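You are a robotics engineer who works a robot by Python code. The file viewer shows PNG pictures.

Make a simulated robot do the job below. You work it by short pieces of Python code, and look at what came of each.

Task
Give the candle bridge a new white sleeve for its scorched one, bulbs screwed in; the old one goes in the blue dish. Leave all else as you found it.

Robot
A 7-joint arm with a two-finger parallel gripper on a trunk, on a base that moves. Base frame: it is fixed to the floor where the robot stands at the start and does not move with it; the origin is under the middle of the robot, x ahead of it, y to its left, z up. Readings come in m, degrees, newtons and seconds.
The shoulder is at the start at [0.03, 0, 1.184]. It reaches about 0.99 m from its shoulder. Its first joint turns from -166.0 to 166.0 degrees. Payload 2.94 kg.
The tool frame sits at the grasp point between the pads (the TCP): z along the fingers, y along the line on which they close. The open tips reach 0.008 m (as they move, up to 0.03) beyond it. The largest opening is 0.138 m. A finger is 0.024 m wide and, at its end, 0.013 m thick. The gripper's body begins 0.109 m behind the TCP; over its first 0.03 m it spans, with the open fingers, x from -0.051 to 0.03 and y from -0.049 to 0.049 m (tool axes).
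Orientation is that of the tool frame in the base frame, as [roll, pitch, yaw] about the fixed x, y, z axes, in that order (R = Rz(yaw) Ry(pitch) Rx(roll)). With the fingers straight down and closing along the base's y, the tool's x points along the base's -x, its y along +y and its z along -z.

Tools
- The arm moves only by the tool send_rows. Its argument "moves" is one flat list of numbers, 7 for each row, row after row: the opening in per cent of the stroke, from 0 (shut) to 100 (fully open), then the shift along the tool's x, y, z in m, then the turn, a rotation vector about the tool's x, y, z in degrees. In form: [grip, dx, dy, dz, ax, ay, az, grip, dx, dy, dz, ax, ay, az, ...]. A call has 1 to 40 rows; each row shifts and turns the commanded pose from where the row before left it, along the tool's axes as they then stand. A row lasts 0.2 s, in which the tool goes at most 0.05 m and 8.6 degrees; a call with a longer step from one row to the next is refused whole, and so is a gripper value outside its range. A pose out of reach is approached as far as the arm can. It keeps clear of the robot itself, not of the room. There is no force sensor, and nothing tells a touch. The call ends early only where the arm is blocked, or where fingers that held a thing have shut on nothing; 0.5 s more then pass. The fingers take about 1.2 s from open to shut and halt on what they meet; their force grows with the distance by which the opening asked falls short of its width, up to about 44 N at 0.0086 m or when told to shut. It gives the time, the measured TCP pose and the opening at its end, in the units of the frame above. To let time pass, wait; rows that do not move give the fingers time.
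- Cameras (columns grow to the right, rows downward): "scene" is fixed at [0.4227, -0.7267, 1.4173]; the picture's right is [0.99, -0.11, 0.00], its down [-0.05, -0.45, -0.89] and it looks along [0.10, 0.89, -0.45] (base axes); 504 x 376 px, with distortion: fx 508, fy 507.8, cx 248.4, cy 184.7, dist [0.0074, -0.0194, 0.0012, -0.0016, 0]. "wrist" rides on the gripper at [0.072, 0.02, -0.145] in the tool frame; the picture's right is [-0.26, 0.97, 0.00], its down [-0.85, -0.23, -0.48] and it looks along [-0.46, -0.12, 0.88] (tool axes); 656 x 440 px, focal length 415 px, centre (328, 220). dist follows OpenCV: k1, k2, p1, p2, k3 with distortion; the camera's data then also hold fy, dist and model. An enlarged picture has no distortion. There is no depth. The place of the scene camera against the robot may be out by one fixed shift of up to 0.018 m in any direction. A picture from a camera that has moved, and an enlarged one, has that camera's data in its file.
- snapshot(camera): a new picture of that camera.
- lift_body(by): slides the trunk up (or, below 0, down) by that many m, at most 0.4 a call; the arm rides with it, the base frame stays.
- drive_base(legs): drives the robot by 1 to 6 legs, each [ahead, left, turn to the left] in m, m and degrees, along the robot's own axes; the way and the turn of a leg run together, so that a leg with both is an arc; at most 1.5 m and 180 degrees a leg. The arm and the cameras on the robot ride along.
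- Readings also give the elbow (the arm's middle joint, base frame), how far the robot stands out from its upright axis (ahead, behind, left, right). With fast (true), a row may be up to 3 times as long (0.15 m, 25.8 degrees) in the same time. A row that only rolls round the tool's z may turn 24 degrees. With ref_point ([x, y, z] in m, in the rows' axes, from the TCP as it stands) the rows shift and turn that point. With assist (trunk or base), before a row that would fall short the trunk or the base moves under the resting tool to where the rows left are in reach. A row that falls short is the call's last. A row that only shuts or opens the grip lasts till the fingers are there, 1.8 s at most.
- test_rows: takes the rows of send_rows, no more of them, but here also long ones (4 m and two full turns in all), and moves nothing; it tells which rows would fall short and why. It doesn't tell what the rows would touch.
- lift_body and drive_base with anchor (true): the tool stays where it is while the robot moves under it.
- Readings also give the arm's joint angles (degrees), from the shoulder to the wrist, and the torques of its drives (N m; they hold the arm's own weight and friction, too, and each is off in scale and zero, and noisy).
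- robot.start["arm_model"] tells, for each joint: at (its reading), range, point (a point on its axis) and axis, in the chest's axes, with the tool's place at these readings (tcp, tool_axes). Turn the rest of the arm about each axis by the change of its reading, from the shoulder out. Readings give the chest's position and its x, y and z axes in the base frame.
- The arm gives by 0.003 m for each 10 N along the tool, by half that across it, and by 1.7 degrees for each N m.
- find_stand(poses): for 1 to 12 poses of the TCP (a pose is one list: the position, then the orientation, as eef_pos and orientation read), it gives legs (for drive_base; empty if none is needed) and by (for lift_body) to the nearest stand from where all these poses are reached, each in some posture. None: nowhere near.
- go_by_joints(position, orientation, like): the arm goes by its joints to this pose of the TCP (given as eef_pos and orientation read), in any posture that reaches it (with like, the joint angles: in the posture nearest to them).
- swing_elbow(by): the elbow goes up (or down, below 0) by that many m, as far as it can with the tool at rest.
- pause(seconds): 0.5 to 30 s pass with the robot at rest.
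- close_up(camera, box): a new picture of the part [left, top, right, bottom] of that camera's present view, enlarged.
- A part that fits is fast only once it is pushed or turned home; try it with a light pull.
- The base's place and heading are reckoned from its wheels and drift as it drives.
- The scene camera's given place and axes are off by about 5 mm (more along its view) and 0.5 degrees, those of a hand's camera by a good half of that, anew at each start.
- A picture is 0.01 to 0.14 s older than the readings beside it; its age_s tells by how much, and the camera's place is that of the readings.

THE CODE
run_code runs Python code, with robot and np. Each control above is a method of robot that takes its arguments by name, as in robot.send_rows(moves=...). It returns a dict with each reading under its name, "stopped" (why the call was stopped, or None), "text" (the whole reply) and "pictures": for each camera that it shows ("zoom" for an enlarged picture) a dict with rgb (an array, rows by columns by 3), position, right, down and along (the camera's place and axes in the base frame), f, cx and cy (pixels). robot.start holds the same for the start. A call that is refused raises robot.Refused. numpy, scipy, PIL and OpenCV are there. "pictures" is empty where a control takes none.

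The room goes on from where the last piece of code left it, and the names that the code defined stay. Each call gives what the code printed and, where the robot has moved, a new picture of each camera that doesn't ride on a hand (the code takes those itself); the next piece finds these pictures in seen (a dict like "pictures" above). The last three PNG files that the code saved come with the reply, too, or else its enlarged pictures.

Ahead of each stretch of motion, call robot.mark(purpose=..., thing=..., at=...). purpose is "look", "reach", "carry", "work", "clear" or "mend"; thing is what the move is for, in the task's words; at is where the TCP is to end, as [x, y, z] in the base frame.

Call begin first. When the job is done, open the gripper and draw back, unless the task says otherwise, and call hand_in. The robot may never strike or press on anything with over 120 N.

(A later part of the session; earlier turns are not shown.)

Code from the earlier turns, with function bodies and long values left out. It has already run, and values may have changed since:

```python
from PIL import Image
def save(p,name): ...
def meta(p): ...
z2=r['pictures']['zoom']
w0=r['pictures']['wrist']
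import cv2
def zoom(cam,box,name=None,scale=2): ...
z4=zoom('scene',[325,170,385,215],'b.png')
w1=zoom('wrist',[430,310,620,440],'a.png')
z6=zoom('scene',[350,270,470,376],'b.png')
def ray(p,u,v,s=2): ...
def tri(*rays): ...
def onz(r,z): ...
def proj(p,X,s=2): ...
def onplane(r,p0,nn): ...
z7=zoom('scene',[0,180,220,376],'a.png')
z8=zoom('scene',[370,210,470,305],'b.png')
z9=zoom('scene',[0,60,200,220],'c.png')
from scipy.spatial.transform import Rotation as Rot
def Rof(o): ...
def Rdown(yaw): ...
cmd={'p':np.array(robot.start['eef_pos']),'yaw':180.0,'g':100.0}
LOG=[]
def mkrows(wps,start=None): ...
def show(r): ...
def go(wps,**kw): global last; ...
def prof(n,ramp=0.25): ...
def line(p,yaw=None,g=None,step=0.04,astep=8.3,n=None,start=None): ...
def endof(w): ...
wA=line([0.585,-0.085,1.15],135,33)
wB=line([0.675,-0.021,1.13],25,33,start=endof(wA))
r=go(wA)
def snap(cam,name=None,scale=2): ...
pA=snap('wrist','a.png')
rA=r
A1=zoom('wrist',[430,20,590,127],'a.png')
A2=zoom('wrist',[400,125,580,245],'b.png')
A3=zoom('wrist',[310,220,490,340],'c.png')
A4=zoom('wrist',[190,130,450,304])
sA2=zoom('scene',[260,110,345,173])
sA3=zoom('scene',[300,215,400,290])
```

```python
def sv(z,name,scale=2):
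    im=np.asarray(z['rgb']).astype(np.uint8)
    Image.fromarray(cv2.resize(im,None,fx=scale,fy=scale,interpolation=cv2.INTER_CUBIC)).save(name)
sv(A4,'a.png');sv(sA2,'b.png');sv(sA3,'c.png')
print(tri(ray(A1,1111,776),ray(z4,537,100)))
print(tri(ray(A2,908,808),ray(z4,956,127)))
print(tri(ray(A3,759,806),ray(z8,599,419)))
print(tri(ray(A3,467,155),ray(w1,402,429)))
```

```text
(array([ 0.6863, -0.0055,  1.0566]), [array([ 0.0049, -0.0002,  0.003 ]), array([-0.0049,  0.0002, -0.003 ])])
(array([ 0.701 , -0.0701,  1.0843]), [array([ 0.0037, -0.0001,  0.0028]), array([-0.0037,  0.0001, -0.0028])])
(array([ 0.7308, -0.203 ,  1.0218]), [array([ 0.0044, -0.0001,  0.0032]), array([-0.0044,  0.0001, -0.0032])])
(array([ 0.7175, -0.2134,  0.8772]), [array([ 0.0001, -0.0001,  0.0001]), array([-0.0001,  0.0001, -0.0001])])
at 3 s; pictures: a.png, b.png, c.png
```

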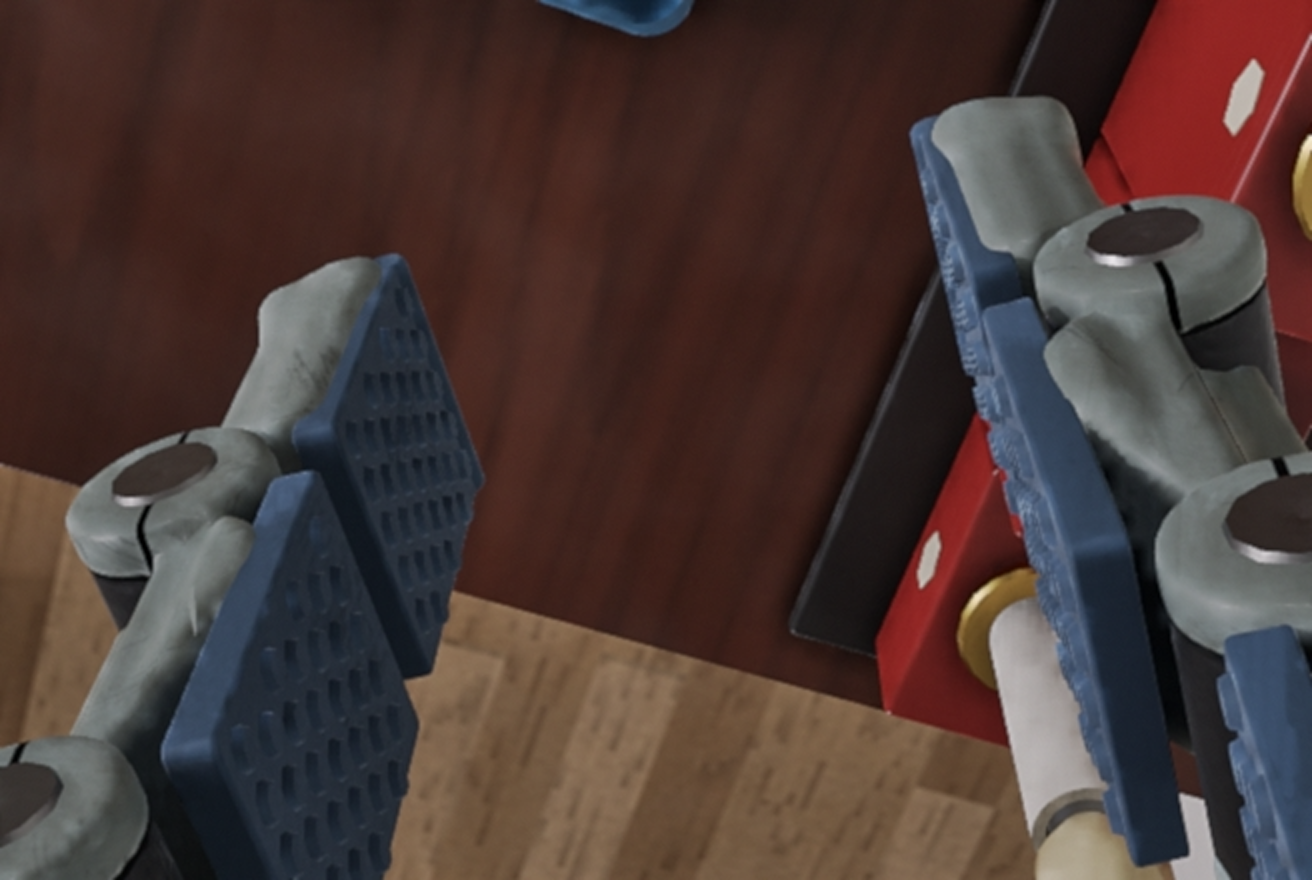

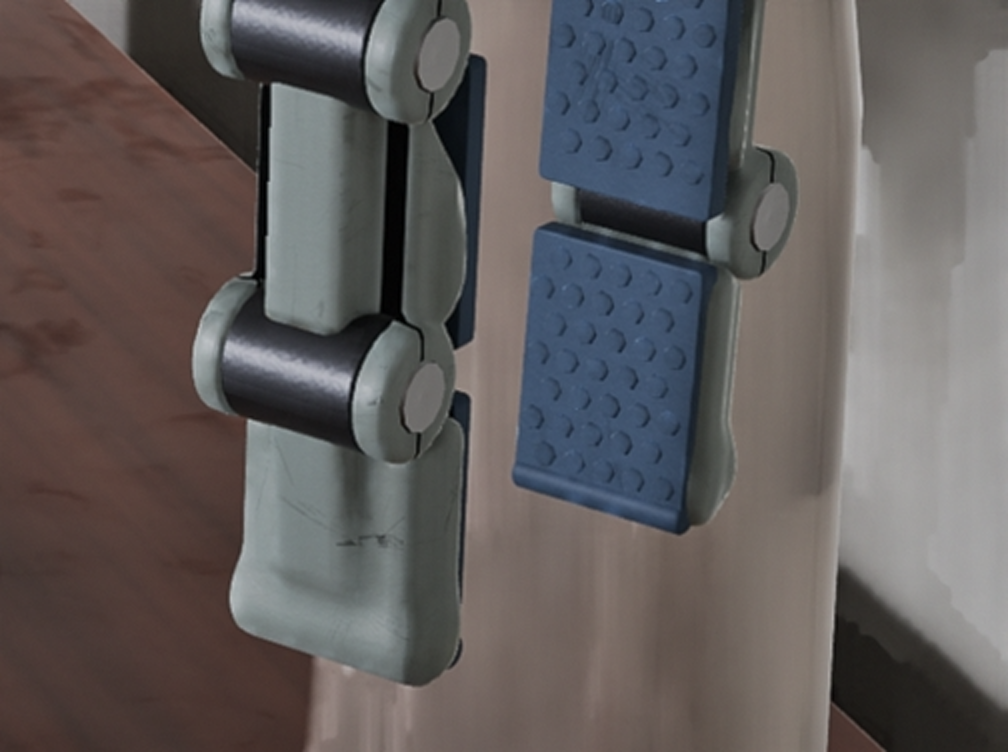

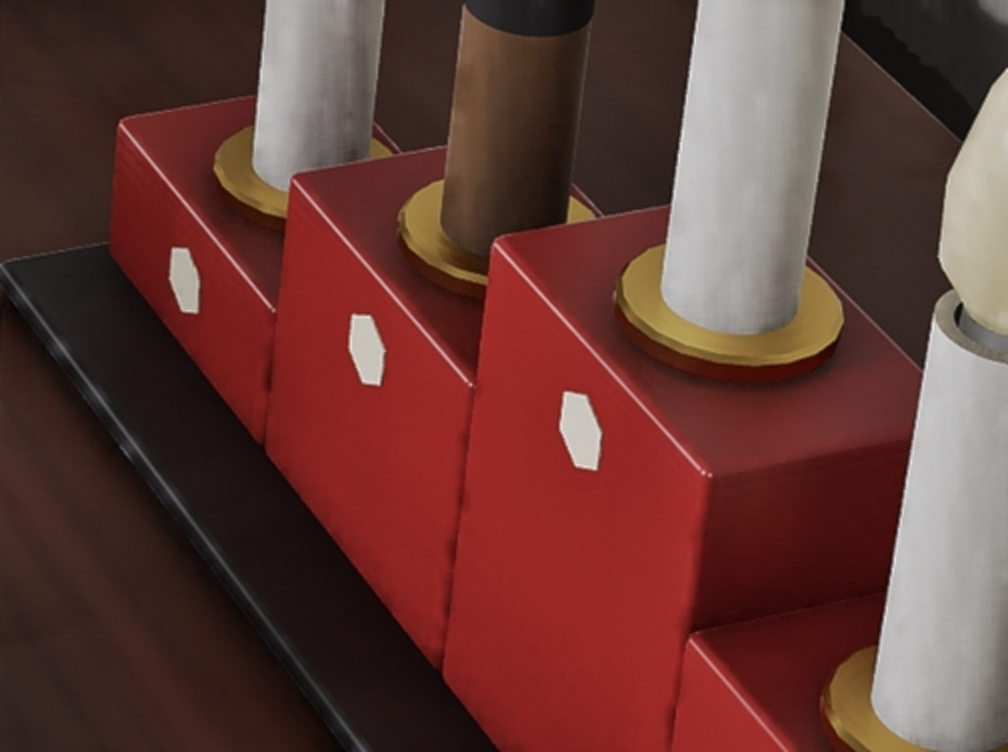

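```python
from scipy.optimize import least_squares
POSES={'0':robot.start,'A':rA}
OBS=[] # (cam,posekey,pic,name,uv)
def ob(cam,pk,pic,**pts):
    for k,v in pts.items(): OBS.append((cam,pk,pic,k,v))
TOBS=[] # tool points: (cam,posekey,pic,name,sx,sy,uv)
def tob(cam,pk,pic,*L):
    for (k,sx,sy,v) in L: TOBS.append((cam,pk,pic,k,sx,sy,v))
ob('w','0',w1,hex1=(402,429),hex2=(859,440),b1tfn=(252,553),b1bfn=(206,428),b1tbn=(325,706),b2tfn=(701,577),b12=(559,309),b23=(936,185),b1tff=(617,438))
ob('s',None,z6,hex1=(440,544),hex2=(276,211),b1tfn=(556,609),b1bfn=(535,722),b1tbn=(759,553),b2tfn=(379,258),b12=(343,482),b23=(178,270),b1tff=(364,373))
ob('w','A',A1,hex4=(269.5,381),tip4=(1111,776),b4tff=(477,64),b4tfn=(176,720),b34=(50,615))
ob('w','A',A2,hex3=(266,178),tip3=(908,808),b23=(62,230))
ob('w','A',A3,hex1=(467,155),tip1=(759,806),b1tfn=(409,374),b1bfn=(391,273))
ob('s',None,sA3,hex5=(185,281),hex4=(366,350),hex3=(581,431),b4tff=(294,178),b4tfn=(473,386),b34=(443,672),b3tff=(496,240),b3tfn=(708,475),b5tff=(120,122))
ob('s',None,z4,tip5=(186,76),tip4=(537,100),tip3=(956,127))
ob('s',None,z8,tip2=(388,61),tip1=(599,419))
tob('w','A',A4,('capA',1,-1,(165,472)),('capA',1,1,(1144,235)),('tipA',1,-1,(401,256)),('tipA',-1,-1,(484,482)),('tipA',1,1,(911,128)),('rootA',1,-1,(330,432)),('rootA',-1,-1,(432,672)),('rootA',1,1,(975,262)))
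tob('w','A',pA,('midA',1,-1,(378,578)))
tob('w','A',A3,('midA',1,1,(1006,87)))
tob('s','A',sA2,('capA',-1,-1,(424,397)),('capA',-1,1,(770,216)),('midA',-1,-1,(439,54)),('tipA',1,1,(513,483)),('tipA',-1,1,(683,533)),('rootA',1,1,(536,229)),('rootA',-1,1,(701,271)))
def camR(p):
    M=np.c_[p['right'],p['down'],p['along']]; U,_,V=np.linalg.svd(M); return U@V
SOL={}
def corr(p,cam,pk=None,S=None):
    S=S or SOL
    R=camR(p); t=np.array(p['position'],float); d=S[cam]
    q=dict(p); t=t+R@d[:3]; R=R@Rot.from_rotvec(d[3:6]).as_matrix()
    if cam=='w' and pk in S['pose']:
        e=S['pose'][pk]; c=np.array(POSES[pk]['eef_pos']); Q=Rot.from_rotvec(e[3:]).as_matrix()
        t=c+Q@(t-c)+e[:3]; R=Q@R
    q.update(position=t,right=R[:,0],down=R[:,1],along=R[:,2],f=p['f']*(1+d[6])); return q
def toolpose(pk,S=None):
    S=S or SOL; r=POSES[pk]; e=S['pose'].get(pk,np.zeros(6))
    return np.array(r['eef_pos'])+e[:3],Rot.from_rotvec(e[3:]).as_matrix()@Rof(r['orientation'])
def BA(verbose=True):
    names=sorted({o[3] for o in OBS if len({(x[0],x[1]) for x in OBS if x[3]==o[3]})>=2})
    tn=sorted({o[3] for o in TOBS}); pks=list(POSES)
    X0=[tri(*[ray(o[2],*o[4]) for o in OBS if o[3]==k])[0] for k in names]
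    x0=np.r_[np.zeros(14+6*len(pks)),np.ravel(X0),np.tile([0.012,0.025,0],len(tn))]
    def unp(x):
        S={'s':x[:7],'w':x[7:14],'pose':{k:x[14+6*i:20+6*i] for i,k in enumerate(pks)}}
        j=14+6*len(pks); S['X']={k:x[j+3*i:j+3*i+3] for i,k in enumerate(names)}
        j+=3*len(names); S['T']={k:x[j+3*i:j+3*i+3] for i,k in enumerate(tn)}
        return S
    def res(x,rep=False):
        S=unp(x); R=[]; cache={}
        def cc(pic,cam,pk):
            if id(pic) not in cache: cache[id(pic)]=corr(pic,cam,pk,S)
            return cache[id(pic)]
        def e(q,X,uv,sig,lab):
            z=(X-q['position'])@q['along']; er=(proj(q,X)-uv)/2/q['f']*z
            if rep and np.abs(er).max()>0.0005: print('res',lab,er*1000)
            R.extend(er/sig)
        for cam,pk,pic,k,uv in OBS:
            if k in S['X']: e(cc(pic,cam,pk),S['X'][k],uv,0.0006 if k[0]=='b' else 0.0002,(cam,pk,k))
        for cam,pk,pic,k,sx,sy,uv in TOBS:
            c,Q=toolpose(pk,S); e(cc(pic,cam,pk),c+Q@(S['T'][k]*[sx,sy,1]),uv,0.0003 if k[:3] in('cap','mid') else 0.0006,(cam,pk,k,sx,sy))
        R.extend(S['s'][:3]/0.012);R.extend(S['s'][3:6]/np.radians(0.5));R.append(S['s'][6]/0.004)
        R.extend(S['w'][:3]/0.003);R.extend(S['w'][3:6]/np.radians(0.35));R.append(S['w'][6]/0.004)
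        for k in pks: R.extend(S['pose'][k][:3]/0.0003);R.extend(S['pose'][k][3:]/np.radians(0.06))
        X=S['X']
        for a,b in(('hex2','hex4'),('hex1','hex5')):
            if a in X and b in X: R.append((X[a][2]-X[b][2])/0.0002)
        return np.array(R)
    sol=least_squares(res,x0,x_scale=0.001); S=unp(sol.x); SOL.clear(); SOL.update(S)
    sd=unp(np.sqrt(np.diag(np.linalg.pinv(sol.jac.T@sol.jac))))
    res(sol.x,True); print('cost',sol.cost,len(sol.fun)-len(x0)); print('s',S['s'],'\nw',S['w'],sd['w'])
    if verbose:
        for k in names:
            if k[0]!='b' or k=='b23': print(k,S['X'][k],sd['X'][k])
        for k in tn: print(k,S['T'][k],sd['T'][k])
BA()
```

```text
res ('w', 'A', 'rootA', 1, 1) [0.0422 0.6055]
cost 7.717621675726982 48
s [ 0.0113  0.0054  0.0041 -0.0014  0.006  -0.0012  0.0006] 
w [ 0.0027 -0.0032 -0.0022  0.0052 -0.0034 -0.0004 -0.0002] [0.0004 0.0016 0.0026 0.0038 0.0023 0.0021 0.0037]
b23 [ 0.698  -0.1064  0.8552] [0.0009 0.0012 0.004 ]
hex1 [ 0.7175 -0.2102  0.8708] [0.0008 0.001  0.004 ]
hex2 [ 0.7036 -0.1414  0.9009] [0.0008 0.001  0.0038]
hex3 [ 0.6899 -0.0727  0.9311] [0.0007 0.001  0.0037]
hex4 [ 0.6759 -0.0037  0.9009] [0.0008 0.0013 0.0038]
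tip1 [ 0.7415 -0.2054  1.0125] [0.0007 0.0008 0.0035]
tip3 [ 0.7143 -0.0683  1.0726] [0.0006 0.0006 0.0033]
tip4 [0.7003 0.0006 1.0426] [0.0007 0.0009 0.0034]
capA [ 0.0132  0.0369 -0.0072] [0.0003 0.0003 0.0031]
midA [ 0.0133  0.0378 -0.0473] [0.0004 0.0003 0.0031]
rootA [ 0.0117  0.025  -0.003 ] [0.0003 0.0004 0.0032]
tipA [0.012  0.0236 0.0297] [0.0003 0.0004 0.0032]
at 3 s; pictures: none, as the robot has not moved
```

```python
robot.mark(purpose='reach',thing='bulb of the scorched candle',at=[0.700,0.001,1.026])
rB=go(line([0.7003,0.0006,1.12],40,30)); POSES['B']=rB
pB=snap('wrist','a.png')
def zoomat(cam,X,half,name=None,ref=None):
    p=ref or snap(cam); q=corr(p,cam[0]); c=proj(q,X,s=1); H,W=p['rgb'].shape[:2]
    hw=half; hh=half*H/W
    c=np.clip(c,[hw,hh],[W-hw,H-hh])
    return zoom(cam,[float(c[0]-hw),float(c[1]-hh),float(c[0]+hw),float(c[1]+hh)],name)
B1=zoomat('wrist',SOL['X']['tip4']-[0,0,0.05],90,'b.png',pB)
sB=zoom('scene',[320,110,405,173],'c.png')
```

```text
{'stopped': None, 'time_s': 5.9, 'eef_pos': [0.7002, -0.0003, 1.1202], 'orientation': [179.9, 0.2, 39.9], 'opening': 0.0406, 'joint angles': [-3.1, 57.4, -10.9, 31.5, 9.0, 91.6, 137.6], 'joint torques': [0.03, -26.53, 0.64, -8.96, 0.13, 0.01, -0.03], 'chest position': [0.002, 0.0001, 1.1834]}
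cmd {'p': array([0.7003, 0.0006, 1.12  ]), 'yaw': np.float64(40.0), 'g': 30} err [-0.0001 -0.0009  0.0002]
at 6 s; pictures: scene, a.png, b.png, c.png
```

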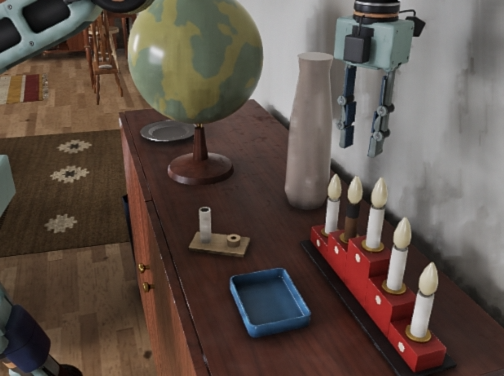

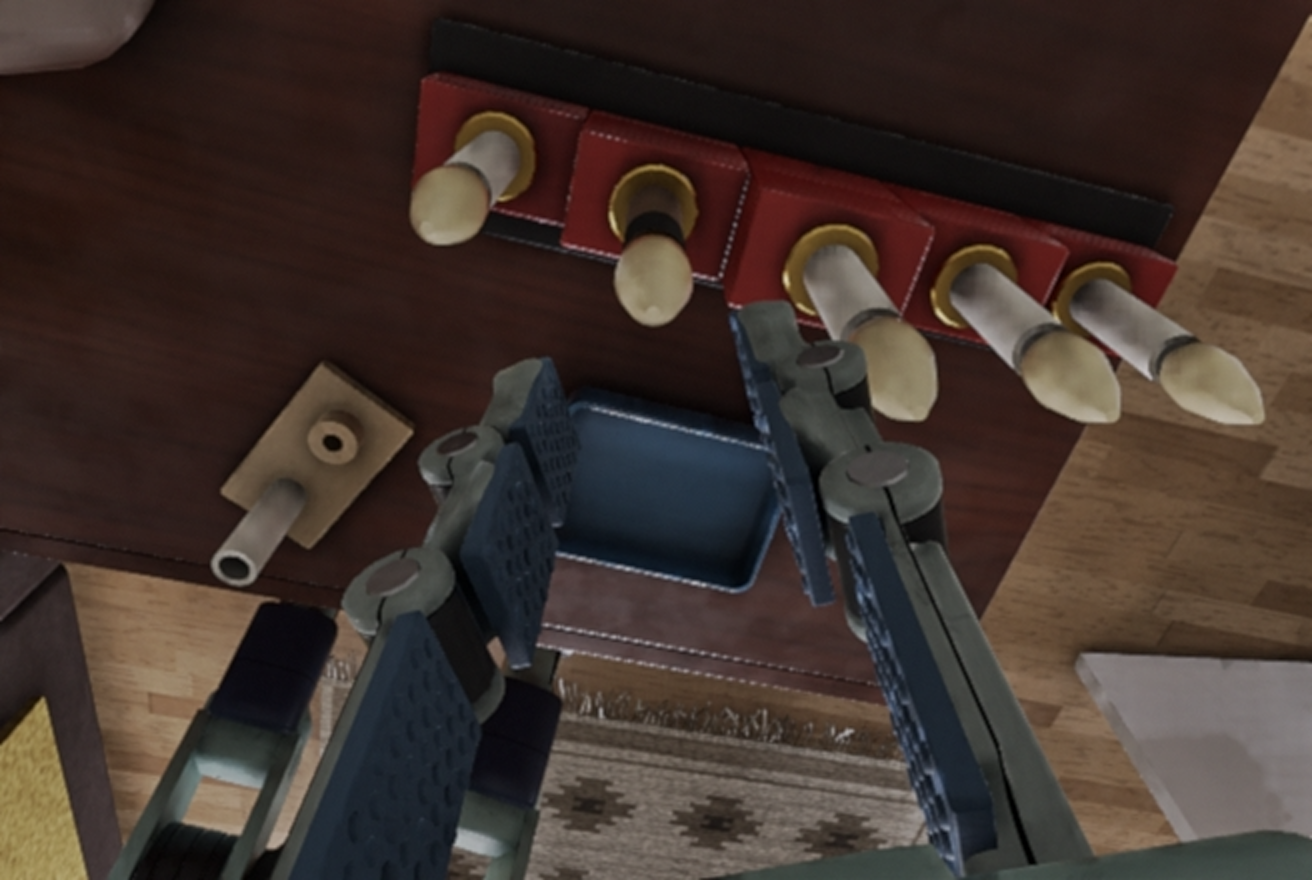

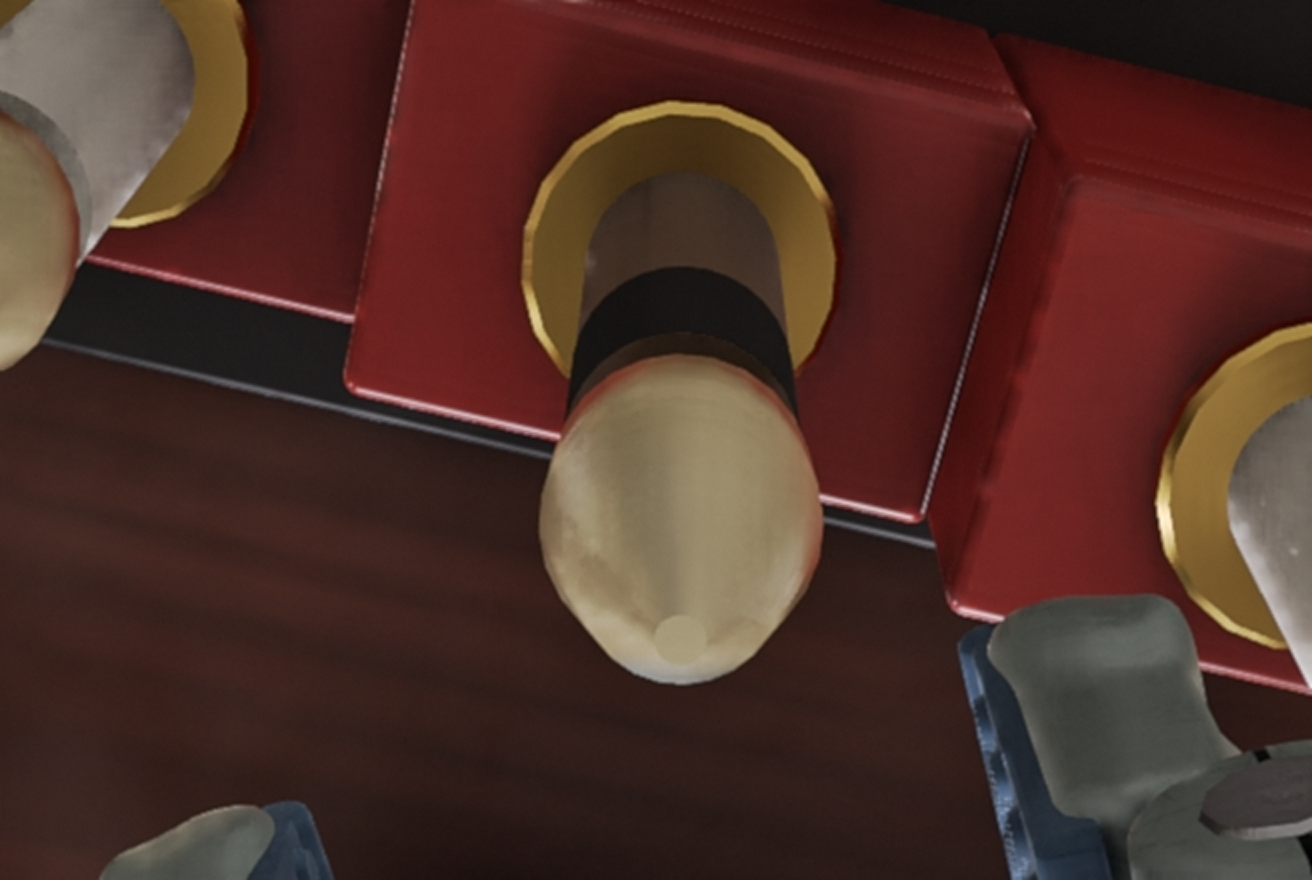

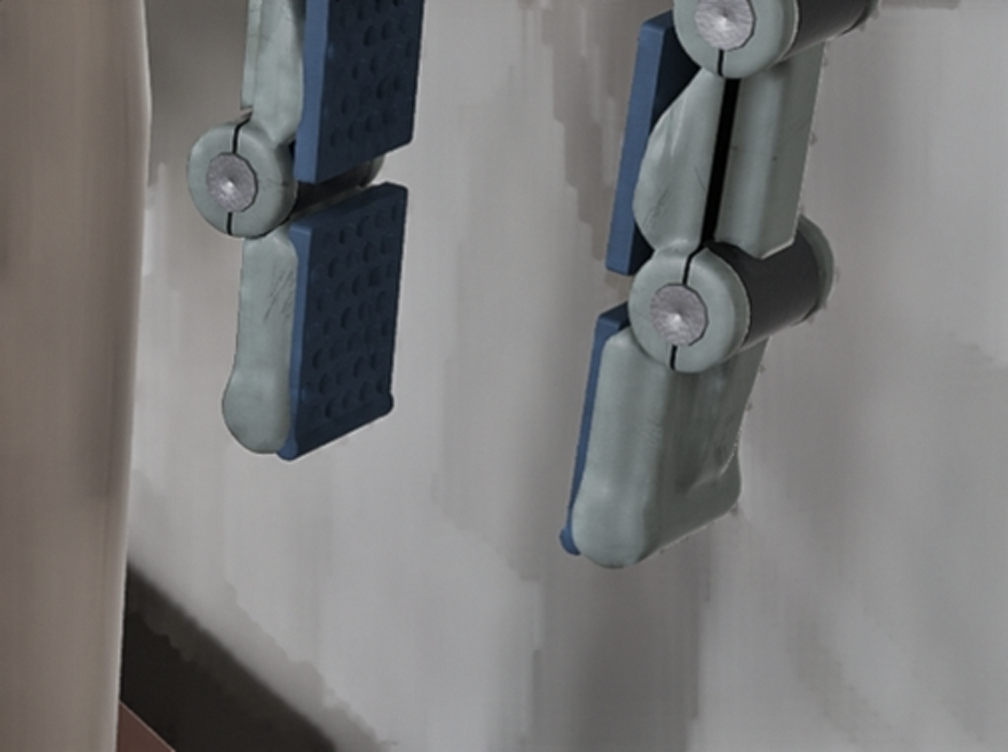

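```python
B2=zoom('wrist',[70,175,260,302],'a.png'); B3=zoom('wrist',[420,100,640,247],'b.png'); B4=zoom('wrist',[170,80,490,295],'c.png')
```

```text
at 6 s; pictures: a.png, b.png, c.png
```

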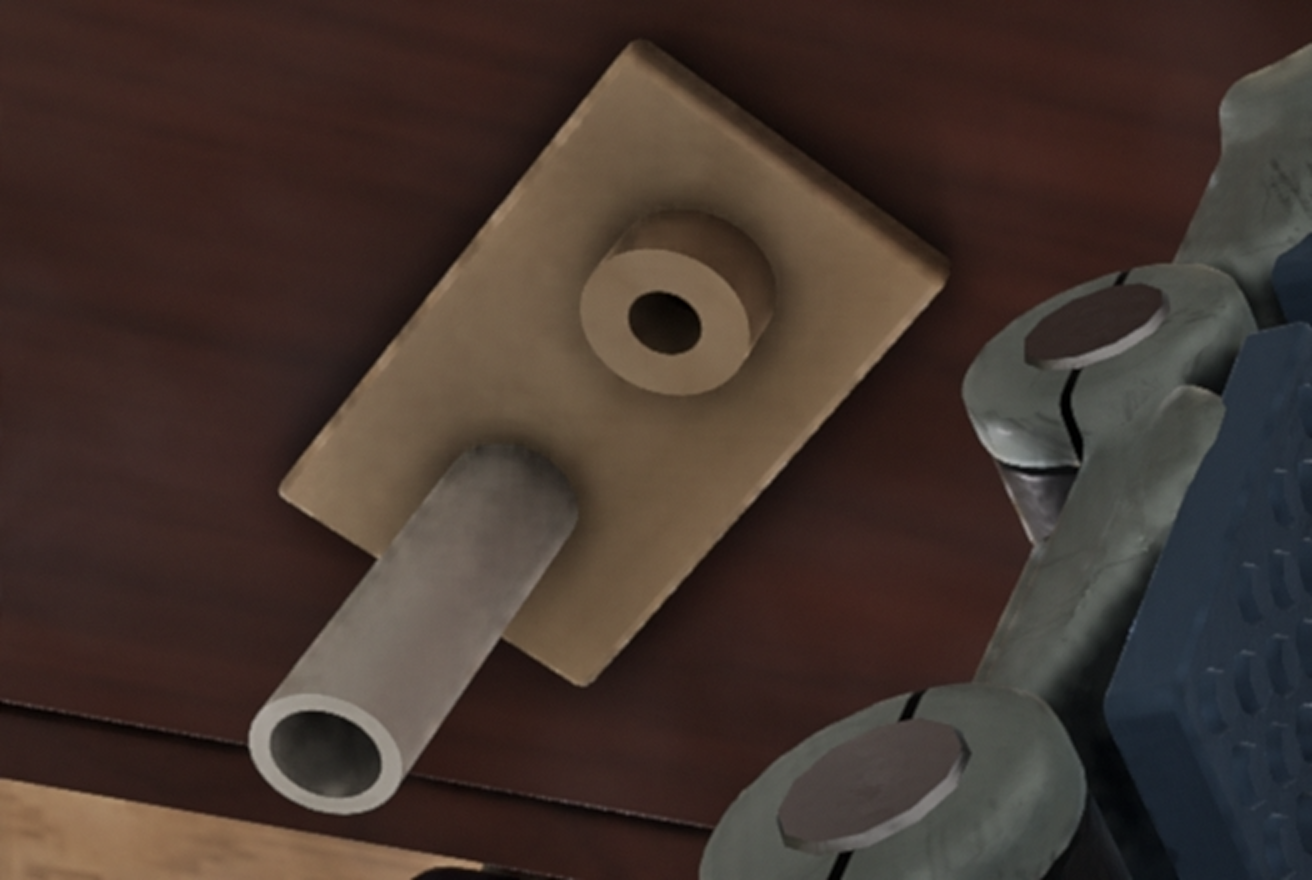

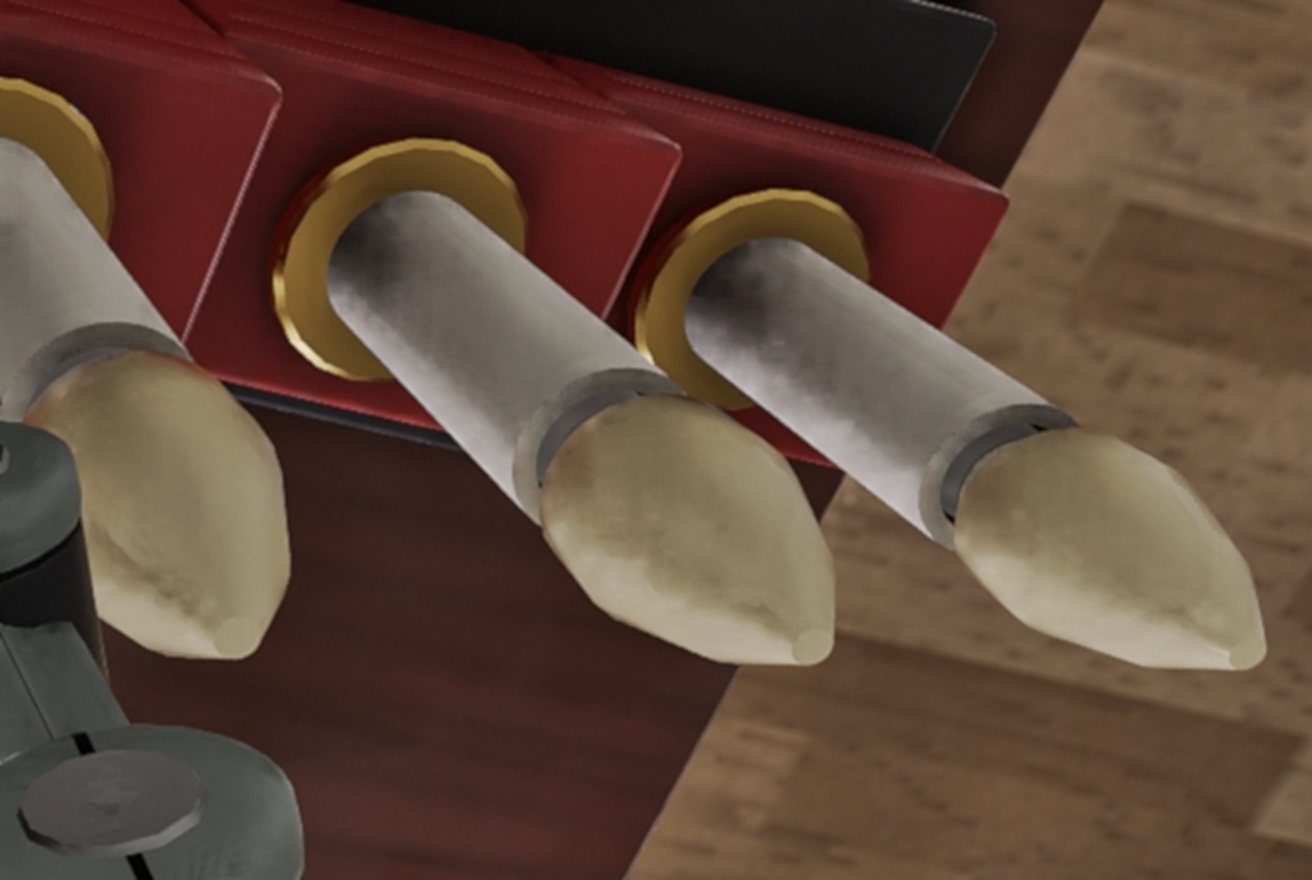

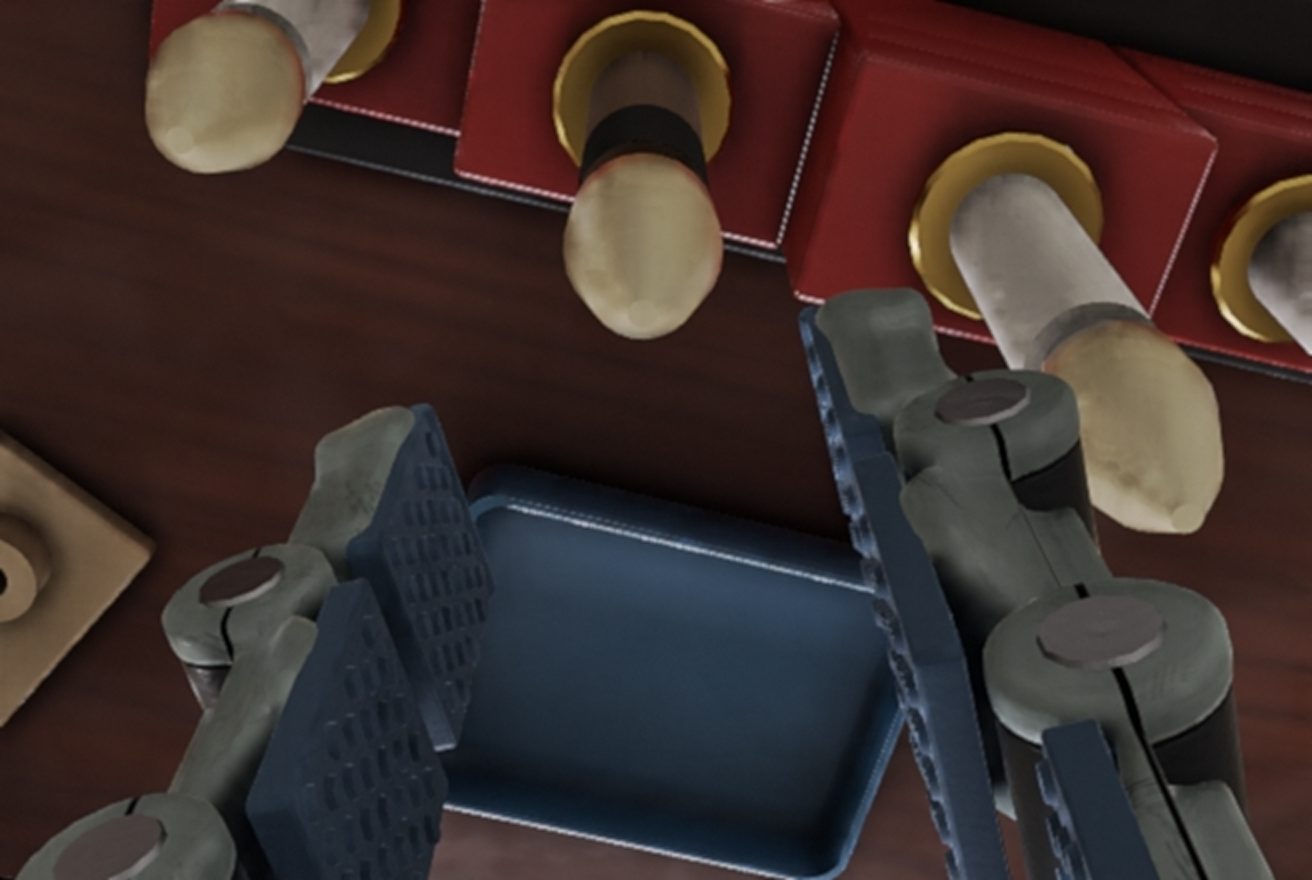

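```python
ob('w','B',B1,tip4=(680,639),b4tff=(350,389),b4tfn=(918,519),b3tff=(954,610))
ob('w','B',B3,tip3=(239,638),tip2=(812,647),tip1=(1247,654),b1tbn=(1007,195))
ob('w','B',B4,tip5=(178,141))
ob('w','B',B2,hole=(665,322),nsl=(326,753))
ob('s',None,z2,hole=(292*2+.5,225*2+.5),nsl=(156*2+.5,92*2+.5))
tob('w','B',B2,('capB',1,-1,(1094,322)),('midB',1,-1,(872,783)))
tob('w','B',B4,('capB',1,1,(980,399)))
tob('w','B',B3,('midB',1,1,(111,797)))
tob('s','B',sB,('capB',-1,-1,(230,182)),('capB',-1,1,(677,315)),('midB',-1,1,(724,19)))
BA()
zs=zoom('scene',[185,200,255,252],'a.png')
```

```text
res ('w', '0', 'b1tbn') [ 0.538  -0.3527]
res ('w', 'A', 'tipA', 1, 1) [ 1.2    -0.4687]
res ('w', 'A', 'rootA', 1, 1) [0.8788 0.5939]
res ('s', 'A', 'tipA', -1, 1) [-0.5933 -0.1042]
res ('w', 'B', 'capB', 1, 1) [-0.6944 -0.0101]
res ('w', 'B', 'midB', 1, 1) [-0.7688  0.0401]
cost 34.03152412706318 73
s [ 0.0133  0.0027  0.0052 -0.0026  0.005  -0.0019  0.0032] 
w [ 0.002  -0.0033 -0.0024  0.0003 -0.0031  0.0007 -0.0034] [0.0003 0.0015 0.0026 0.0017 0.0015 0.0015 0.0028]
b23 [ 0.6976 -0.1078  0.8598] [0.0007 0.0006 0.0032]
hex1 [ 0.7169 -0.2111  0.8756] [0.0005 0.0005 0.0032]
hex2 [ 0.7033 -0.1423  0.905 ] [0.0005 0.0005 0.0031]
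hex3 [ 0.6896 -0.0742  0.9349] [0.0004 0.0004 0.0031]
hex4 [ 0.6757 -0.0056  0.905 ] [0.0005 0.0005 0.0031]
hole [0.5044 0.1006 0.8729] [0.0008 0.001  0.0032]
nsl [0.4514 0.1179 0.9291] [0.0008 0.0009 0.0031]
tip1 [ 0.7408 -0.2062  1.0162] [0.0004 0.0005 0.0031]
tip2 [ 0.7271 -0.138   1.0457] [0.0003 0.0004 0.0031]
tip3 [ 0.7136 -0.0696  1.0755] [0.0003 0.0003 0.003 ]
tip4 [ 0.6997 -0.0011  1.0454] [0.0003 0.0003 0.0031]
tip5 [0.6858 0.0676 1.0155] [0.0004 0.0005 0.0031]
capA [ 0.0137  0.0366 -0.0093] [0.0003 0.0002 0.003 ]
capB [ 0.0122  0.0344 -0.0074] [0.0003 0.0002 0.003 ]
midA [ 0.014   0.0375 -0.0491] [0.0003 0.0003 0.003 ]
midB [ 0.0118  0.0355 -0.047 ] [0.0004 0.0003 0.003 ]
rootA [ 0.0117  0.0252 -0.0047] [0.0003 0.0004 0.003 ]
tipA [0.012  0.0237 0.0278] [0.0003 0.0004 0.0031]
at 6 s; pictures: a.png
```

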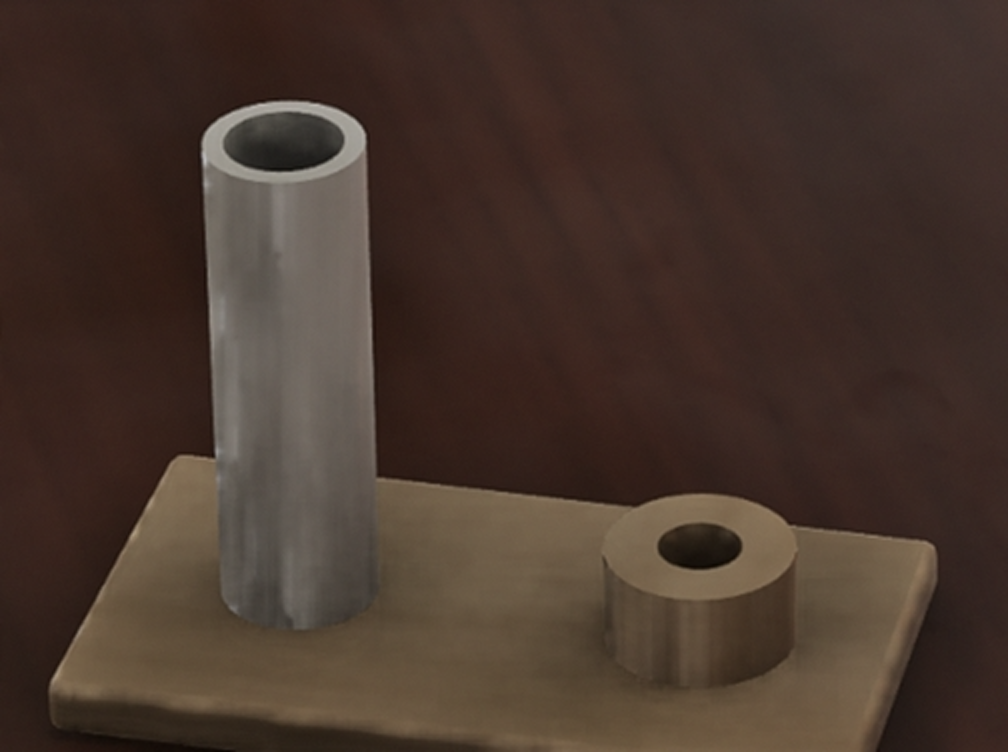

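```python
PS=[0.0006,0.12]
def BA(verbose=True,only=None):
    names=sorted({o[3] for o in OBS if len({(x[0],x[1]) for x in OBS if x[3]==o[3]})>=2})
    tn=sorted({o[3] for o in TOBS}); pks=list(POSES)
    X0=[tri(*[ray(o[2],*o[4]) for o in OBS if o[3]==k])[0] for k in names]
    x0=np.r_[np.zeros(14+6*len(pks)),np.ravel(X0),np.tile([0.012,0.025,0],len(tn))]
    def unp(x):
        S={'s':x[:7],'w':x[7:14],'pose':{k:x[14+6*i:20+6*i] for i,k in enumerate(pks)}}
        j=14+6*len(pks); S['X']={k:x[j+3*i:j+3*i+3] for i,k in enumerate(names)}
        j+=3*len(names); S['T']={k:x[j+3*i:j+3*i+3] for i,k in enumerate(tn)}
        return S
    def res(x,rep=False):
        S=unp(x); R=[]; cache={}
        def cc(pic,cam,pk):
            if id(pic) not in cache: cache[id(pic)]=corr(pic,cam,pk,S)
            return cache[id(pic)]
        def e(q,X,uv,sig,lab):
            z=(X-q['position'])@q['along']; er=(proj(q,X)-uv)/2/q['f']*z
            if rep and np.abs(er).max()>0.0005: print('res',lab,er*1000)
            R.extend(er/sig)
        for cam,pk,pic,k,uv in OBS:
            if k in S['X']: e(cc(pic,cam,pk),S['X'][k],uv,0.0006 if k[0]=='b' else 0.00015,(cam,pk,k))
        for cam,pk,pic,k,sx,sy,uv in TOBS:
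            c,Q=toolpose(pk,S); e(cc(pic,cam,pk),c+Q@(S['T'][k]*[sx,sy,1]),uv,0.0003 if k[:3] in('cap','mid') else 0.0008,(cam,pk,k,sx,sy))
        R.extend(S['s'][:3]/0.012);R.extend(S['s'][3:6]/np.radians(0.5));R.append(S['s'][6]/0.004)
        R.extend(S['w'][:3]/0.003);R.extend(S['w'][3:6]/np.radians(0.35));R.append(S['w'][6]/0.004)
        for k in pks: R.extend(S['pose'][k][:3]/PS[0]);R.extend(S['pose'][k][3:]/np.radians(PS[1]))
        X=S['X'];T=S['T']
        for a,b in(('hex2','hex4'),('hex1','hex5'),('tip1','tip5')):
            if a in X and b in X: R.append((X[a][2]-X[b][2])/0.0002)
        R.append((T['tipA'][2]-0.029)/0.001)
        for k in tn:
            if k[:3] in('cap','mid') and k[3:]!='A':
                R.append((T[k][0]-T[k[:3]+'A'][0])/0.0001); R.append((T[k][2]-T[k[:3]+'A'][2])/0.0005)
        return np.array(R)
    sol=least_squares(res,x0,x_scale=0.001); S=unp(sol.x); SOL.clear(); SOL.update(S)
    sd=unp(np.sqrt(np.diag(np.linalg.pinv(sol.jac.T@sol.jac))))
    res(sol.x,True); print('cost',sol.cost,len(sol.fun)-len(x0)); print('s',S['s'],'\nw',S['w'],sd['w'])
    for k in pks: print('pose',k,S['pose'][k])
    if verbose:
        for k in names:
            if k[0]!='b' and k[:3]!='hex': print(k,S['X'][k],sd['X'][k])
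        for k in tn: print(k,S['T'][k],sd['T'][k])
BA()
def profile(pic,axis,pts):
    q=corr(pic,'s')
    for k,uv in pts.items():
        o,d=ray(q,*uv); t=((axis[:2]-o[:2])@d[:2])/(d[:2]@d[:2]); X=o+t*d
        print(k,'r %.4f z %.4f'%(np.linalg.norm(X[:2]-axis[:2]),X[2]))
ax=SOL['X']['tip4']
profile(z4,ax,{'L0':(446,190),'R0':(607,213),'L1':(385,342),'R1':(630,364),'L2':(380,456),'R2':(611,482),'L3':(417,520),'R3':(557,539),'slL':(376,540),'slR':(595,555),'inL':(405,541),'inR':(565,552),'stL':(414,548),'stR':(556,560)})
profile(sA3,ax,{'botL':(441,224),'botR':(566,228)})
profile(zs,SOL['X']['hole'],{'hL':(658,546),'hR':(742,546),'oL':(603,546),'oR':(798,546),'bL':(605,634),'bR':(797,634)})
profile(zs,SOL['X']['nsl'],{'iL':(223,141),'iR':(345,141),'oL':(202,142),'oR':(366,140),'bL':(220,586),'bR':(380,584)})
```

```text
res ('w', 'A', 'capA', 1, -1) [0.7415 0.2477]
res ('w', 'A', 'capA', 1, 1) [0.6297 0.0021]
res ('w', 'A', 'tipA', 1, -1) [ 0.5558 -0.1662]
res ('w', 'A', 'tipA', -1, -1) [ 0.5214 -0.2105]
res ('w', 'A', 'tipA', 1, 1) [ 1.0317 -0.5105]
res ('w', 'A', 'rootA', 1, -1) [ 0.6361 -0.2333]
res ('w', 'A', 'rootA', 1, 1) [0.7421 0.5676]
res ('w', 'A', 'midA', 1, -1) [0.8186 0.405 ]
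res ('w', 'A', 'midA', 1, 1) [ 0.6164 -0.0087]
res ('s', 'A', 'rootA', -1, 1) [0.5482 0.3723]
res ('w', 'B', 'capB', 1, -1) [-0.7992 -0.0169]
res ('w', 'B', 'midB', 1, -1) [-0.8294 -0.1642]
res ('w', 'B', 'capB', 1, 1) [-0.7847 -0.2542]
res ('w', 'B', 'midB', 1, 1) [-0.8499 -0.2645]
cost 44.1131924878804 79
s [ 0.0108  0.0061  0.0055  0.0004  0.0079 -0.0059  0.0033] 
w [ 0.0016 -0.0038 -0.0021 -0.0003 -0.0006  0.0008 -0.0012] [0.0003 0.0006 0.0013 0.002  0.0017 0.0018 0.0027]
pose 0 [ 0.0002 -0.0001 -0.     -0.0009 -0.0007 -0.0002]
pose A [ 0.     -0.0005  0.0003  0.0012  0.0003 -0.0017]
pose B [-0.0003  0.0006 -0.0002  0.0005  0.0009 -0.0002]
hole [0.505  0.0996 0.873 ] [0.0009 0.0012 0.0016]
nsl [0.4519 0.117  0.9286] [0.001  0.0012 0.0014]
tip1 [ 0.7409 -0.206   1.0155] [0.0007 0.0007 0.0013]
tip2 [ 0.7271 -0.1377  1.0451] [0.0006 0.0006 0.0012]
tip3 [ 0.7136 -0.0694  1.075 ] [0.0005 0.0005 0.0012]
tip4 [ 0.6998 -0.0009  1.0451] [0.0005 0.0005 0.0012]
tip5 [0.6859 0.0674 1.0155] [0.0006 0.0008 0.0013]
capA [ 0.0131  0.0368 -0.0077] [0.0002 0.0002 0.0011]
capB [ 0.013   0.0342 -0.0076] [0.0002 0.0002 0.0011]
midA [ 0.0131  0.0378 -0.0473] [0.0003 0.0003 0.0011]
midB [ 0.013   0.0352 -0.0473] [0.0003 0.0003 0.0011]
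rootA [ 0.0117  0.025  -0.0036] [0.0004 0.0005 0.0012]
tipA [0.012  0.0236 0.0289] [0.0004 0.0005 0.001 ]
L0 r 0.0077 z 1.0343
R0 r 0.0080 z 1.0338
L1 r 0.0120 z 1.0169
R1 r 0.0120 z 1.0175
L2 r 0.0113 z 1.0040
R2 r 0.0115 z 1.0042
L3 r 0.0069 z 0.9972
R3 r 0.0070 z 0.9970
slL r 0.0107 z 0.9944
slR r 0.0109 z 0.9957
inL r 0.0079 z 0.9947
inR r 0.0079 z 0.9956
stL r 0.0069 z 0.9940
stR r 0.0071 z 0.9946
botL r 0.0104 z 0.9246
botR r 0.0108 z 0.9272
hL r 0.0056 z 0.8732
hR r 0.0057 z 0.8731
oL r 0.0129 z 0.8734
oR r 0.0131 z 0.8731
bL r 0.0128 z 0.8593
bR r 0.0130 z 0.8591
iL r 0.0080 z 0.9289
iR r 0.0080 z 0.9282
oL r 0.0107 z 0.9289
oR r 0.0108 z 0.9283
bL r 0.0107 z 0.8596
bR r 0.0109 z 0.8588
at 6 s; pictures: none, as the robot has not moved
```

```python
r=robot.snapshot(camera='wrist'); print(r['text'])
for rr,p in((robot.start,w0),(rA,pA),(rA,A4),(rB,pB),(rB,B4)):
    Q=Rof(rr['orientation']); print(Q.T@(p['position']-rr['eef_pos']), Rot.from_matrix(Q.T@camR(p)).as_rotvec(degrees=True))
```

```text
taken
[ 0.0743  0.0192 -0.1446] [-19.8931 -25.9371 102.6086]
[ 0.0719  0.018  -0.1443] [-19.8611 -25.9612 102.7158]
[ 0.0719  0.018  -0.1443] [-19.8611 -25.9612 102.7158]
[ 0.0706  0.0193 -0.1438] [-19.8437 -25.9116 102.7621]
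[ 0.0706  0.0193 -0.1438] [-19.8437 -25.9116 102.7621]
at 6 s; pictures: none, as the robot has not moved
```

```python
TC=np.array([0.072,0.02,-0.145]); RC=Rot.from_rotvec([-19.866,-25.937,102.70],degrees=True).as_matrix()
_cR={}
def corr(p,cam,pk=None,S=None):
    S=S or SOL; d=S[cam]
    if cam=='w' and pk is not None:
        c,Q=toolpose(pk,S); t=c+Q@TC; R=Q@RC
    else:
        R=camR(p); t=np.array(p['position'],float)
    q=dict(p); t=t+R@d[:3]; R=R@Rot.from_rotvec(d[3:6]).as_matrix()
    q.update(position=t,right=R[:,0],down=R[:,1],along=R[:,2],f=p['f']*(1+d[6])); return q
BA()
c,Q=toolpose('B'); print(c,'tip4 - tcp',SOL['X']['tip4']-c)
```

```text
res ('w', 'A', 'rootA', 1, 1) [0.0016 0.7334]
res ('s', 'A', 'tipA', -1, 1) [-0.5098 -0.0668]
cost 11.14484740682376 79
s [ 0.013   0.0057  0.0032 -0.0002  0.0048 -0.0061  0.0032] 
w [ 0.0003 -0.0033 -0.0013  0.002  -0.0007 -0.0018 -0.0011] [0.0003 0.0006 0.0013 0.002  0.0017 0.0018 0.0027]
pose 0 [ 0.      0.0002 -0.     -0.0001 -0.0001  0.0015]
pose A [-0.     -0.0005  0.0004  0.0006 -0.0004 -0.0006]
pose B [-0.      0.0004 -0.0003  0.0007  0.0008 -0.001 ]
hole [0.5042 0.1011 0.8715] [0.0009 0.0012 0.0016]
nsl [0.4509 0.1183 0.9275] [0.001  0.0012 0.0014]
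tip1 [ 0.742  -0.2054  1.0148] [0.0007 0.0007 0.0013]
tip2 [ 0.728  -0.1371  1.0445] [0.0006 0.0006 0.0012]
tip3 [ 0.7142 -0.0686  1.0746] [0.0005 0.0005 0.0012]
tip4 [0.7001 0.0001 1.0446] [0.0005 0.0005 0.0012]
tip5 [0.686  0.0688 1.0147] [0.0006 0.0008 0.0013]
capA [ 0.0135  0.0368 -0.008 ] [0.0002 0.0002 0.0011]
capB [ 0.0135  0.0343 -0.0079] [0.0002 0.0002 0.0011]
midA [ 0.0134  0.0377 -0.0478] [0.0003 0.0003 0.0011]
midB [ 0.0134  0.0353 -0.0478] [0.0003 0.0003 0.0011]
rootA [ 0.0117  0.0249 -0.0037] [0.0004 0.0005 0.0012]
tipA [0.012  0.0235 0.0289] [0.0004 0.0005 0.001 ]
[0.7002 0.0001 1.1199] tip4 - tcp [-0.      0.     -0.0753]
at 6 s; pictures: none, as the robot has not moved
```

```python
AX=np.array([0.7001,0.0002])
robot.mark(purpose='reach',thing='bulb of the scorched candle',at=[0.700,0.000,1.029])
rC=go(line([*AX,1.029],14,30,step=0.025)); POSES['C']=rC
C1=zoom('wrist',[190,140,470,328],'a.png'); sC=zoom('scene',[315,155,400,218],'b.png')
```

```text
{'stopped': None, 'time_s': 7.4, 'eef_pos': [0.6987, -0.0008, 1.0291], 'orientation': [180.0, 0.0, 14.0], 'opening': 0.0406, 'joint angles': [-5.7, 57.8, -14.8, 46.5, 12.8, 77.0, 160.8], 'joint torques': [0.18, -26.94, 0.04, -8.7, 0.09, -0.06, -0.05], 'chest position': [0.0017, 0.0001, 1.1834]}
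cmd {'p': array([0.7001, 0.0002, 1.029 ]), 'yaw': np.float64(14.0), 'g': 30} err [-0.0014 -0.001   0.0001]
at 7 s; pictures: scene, a.png, b.png
```

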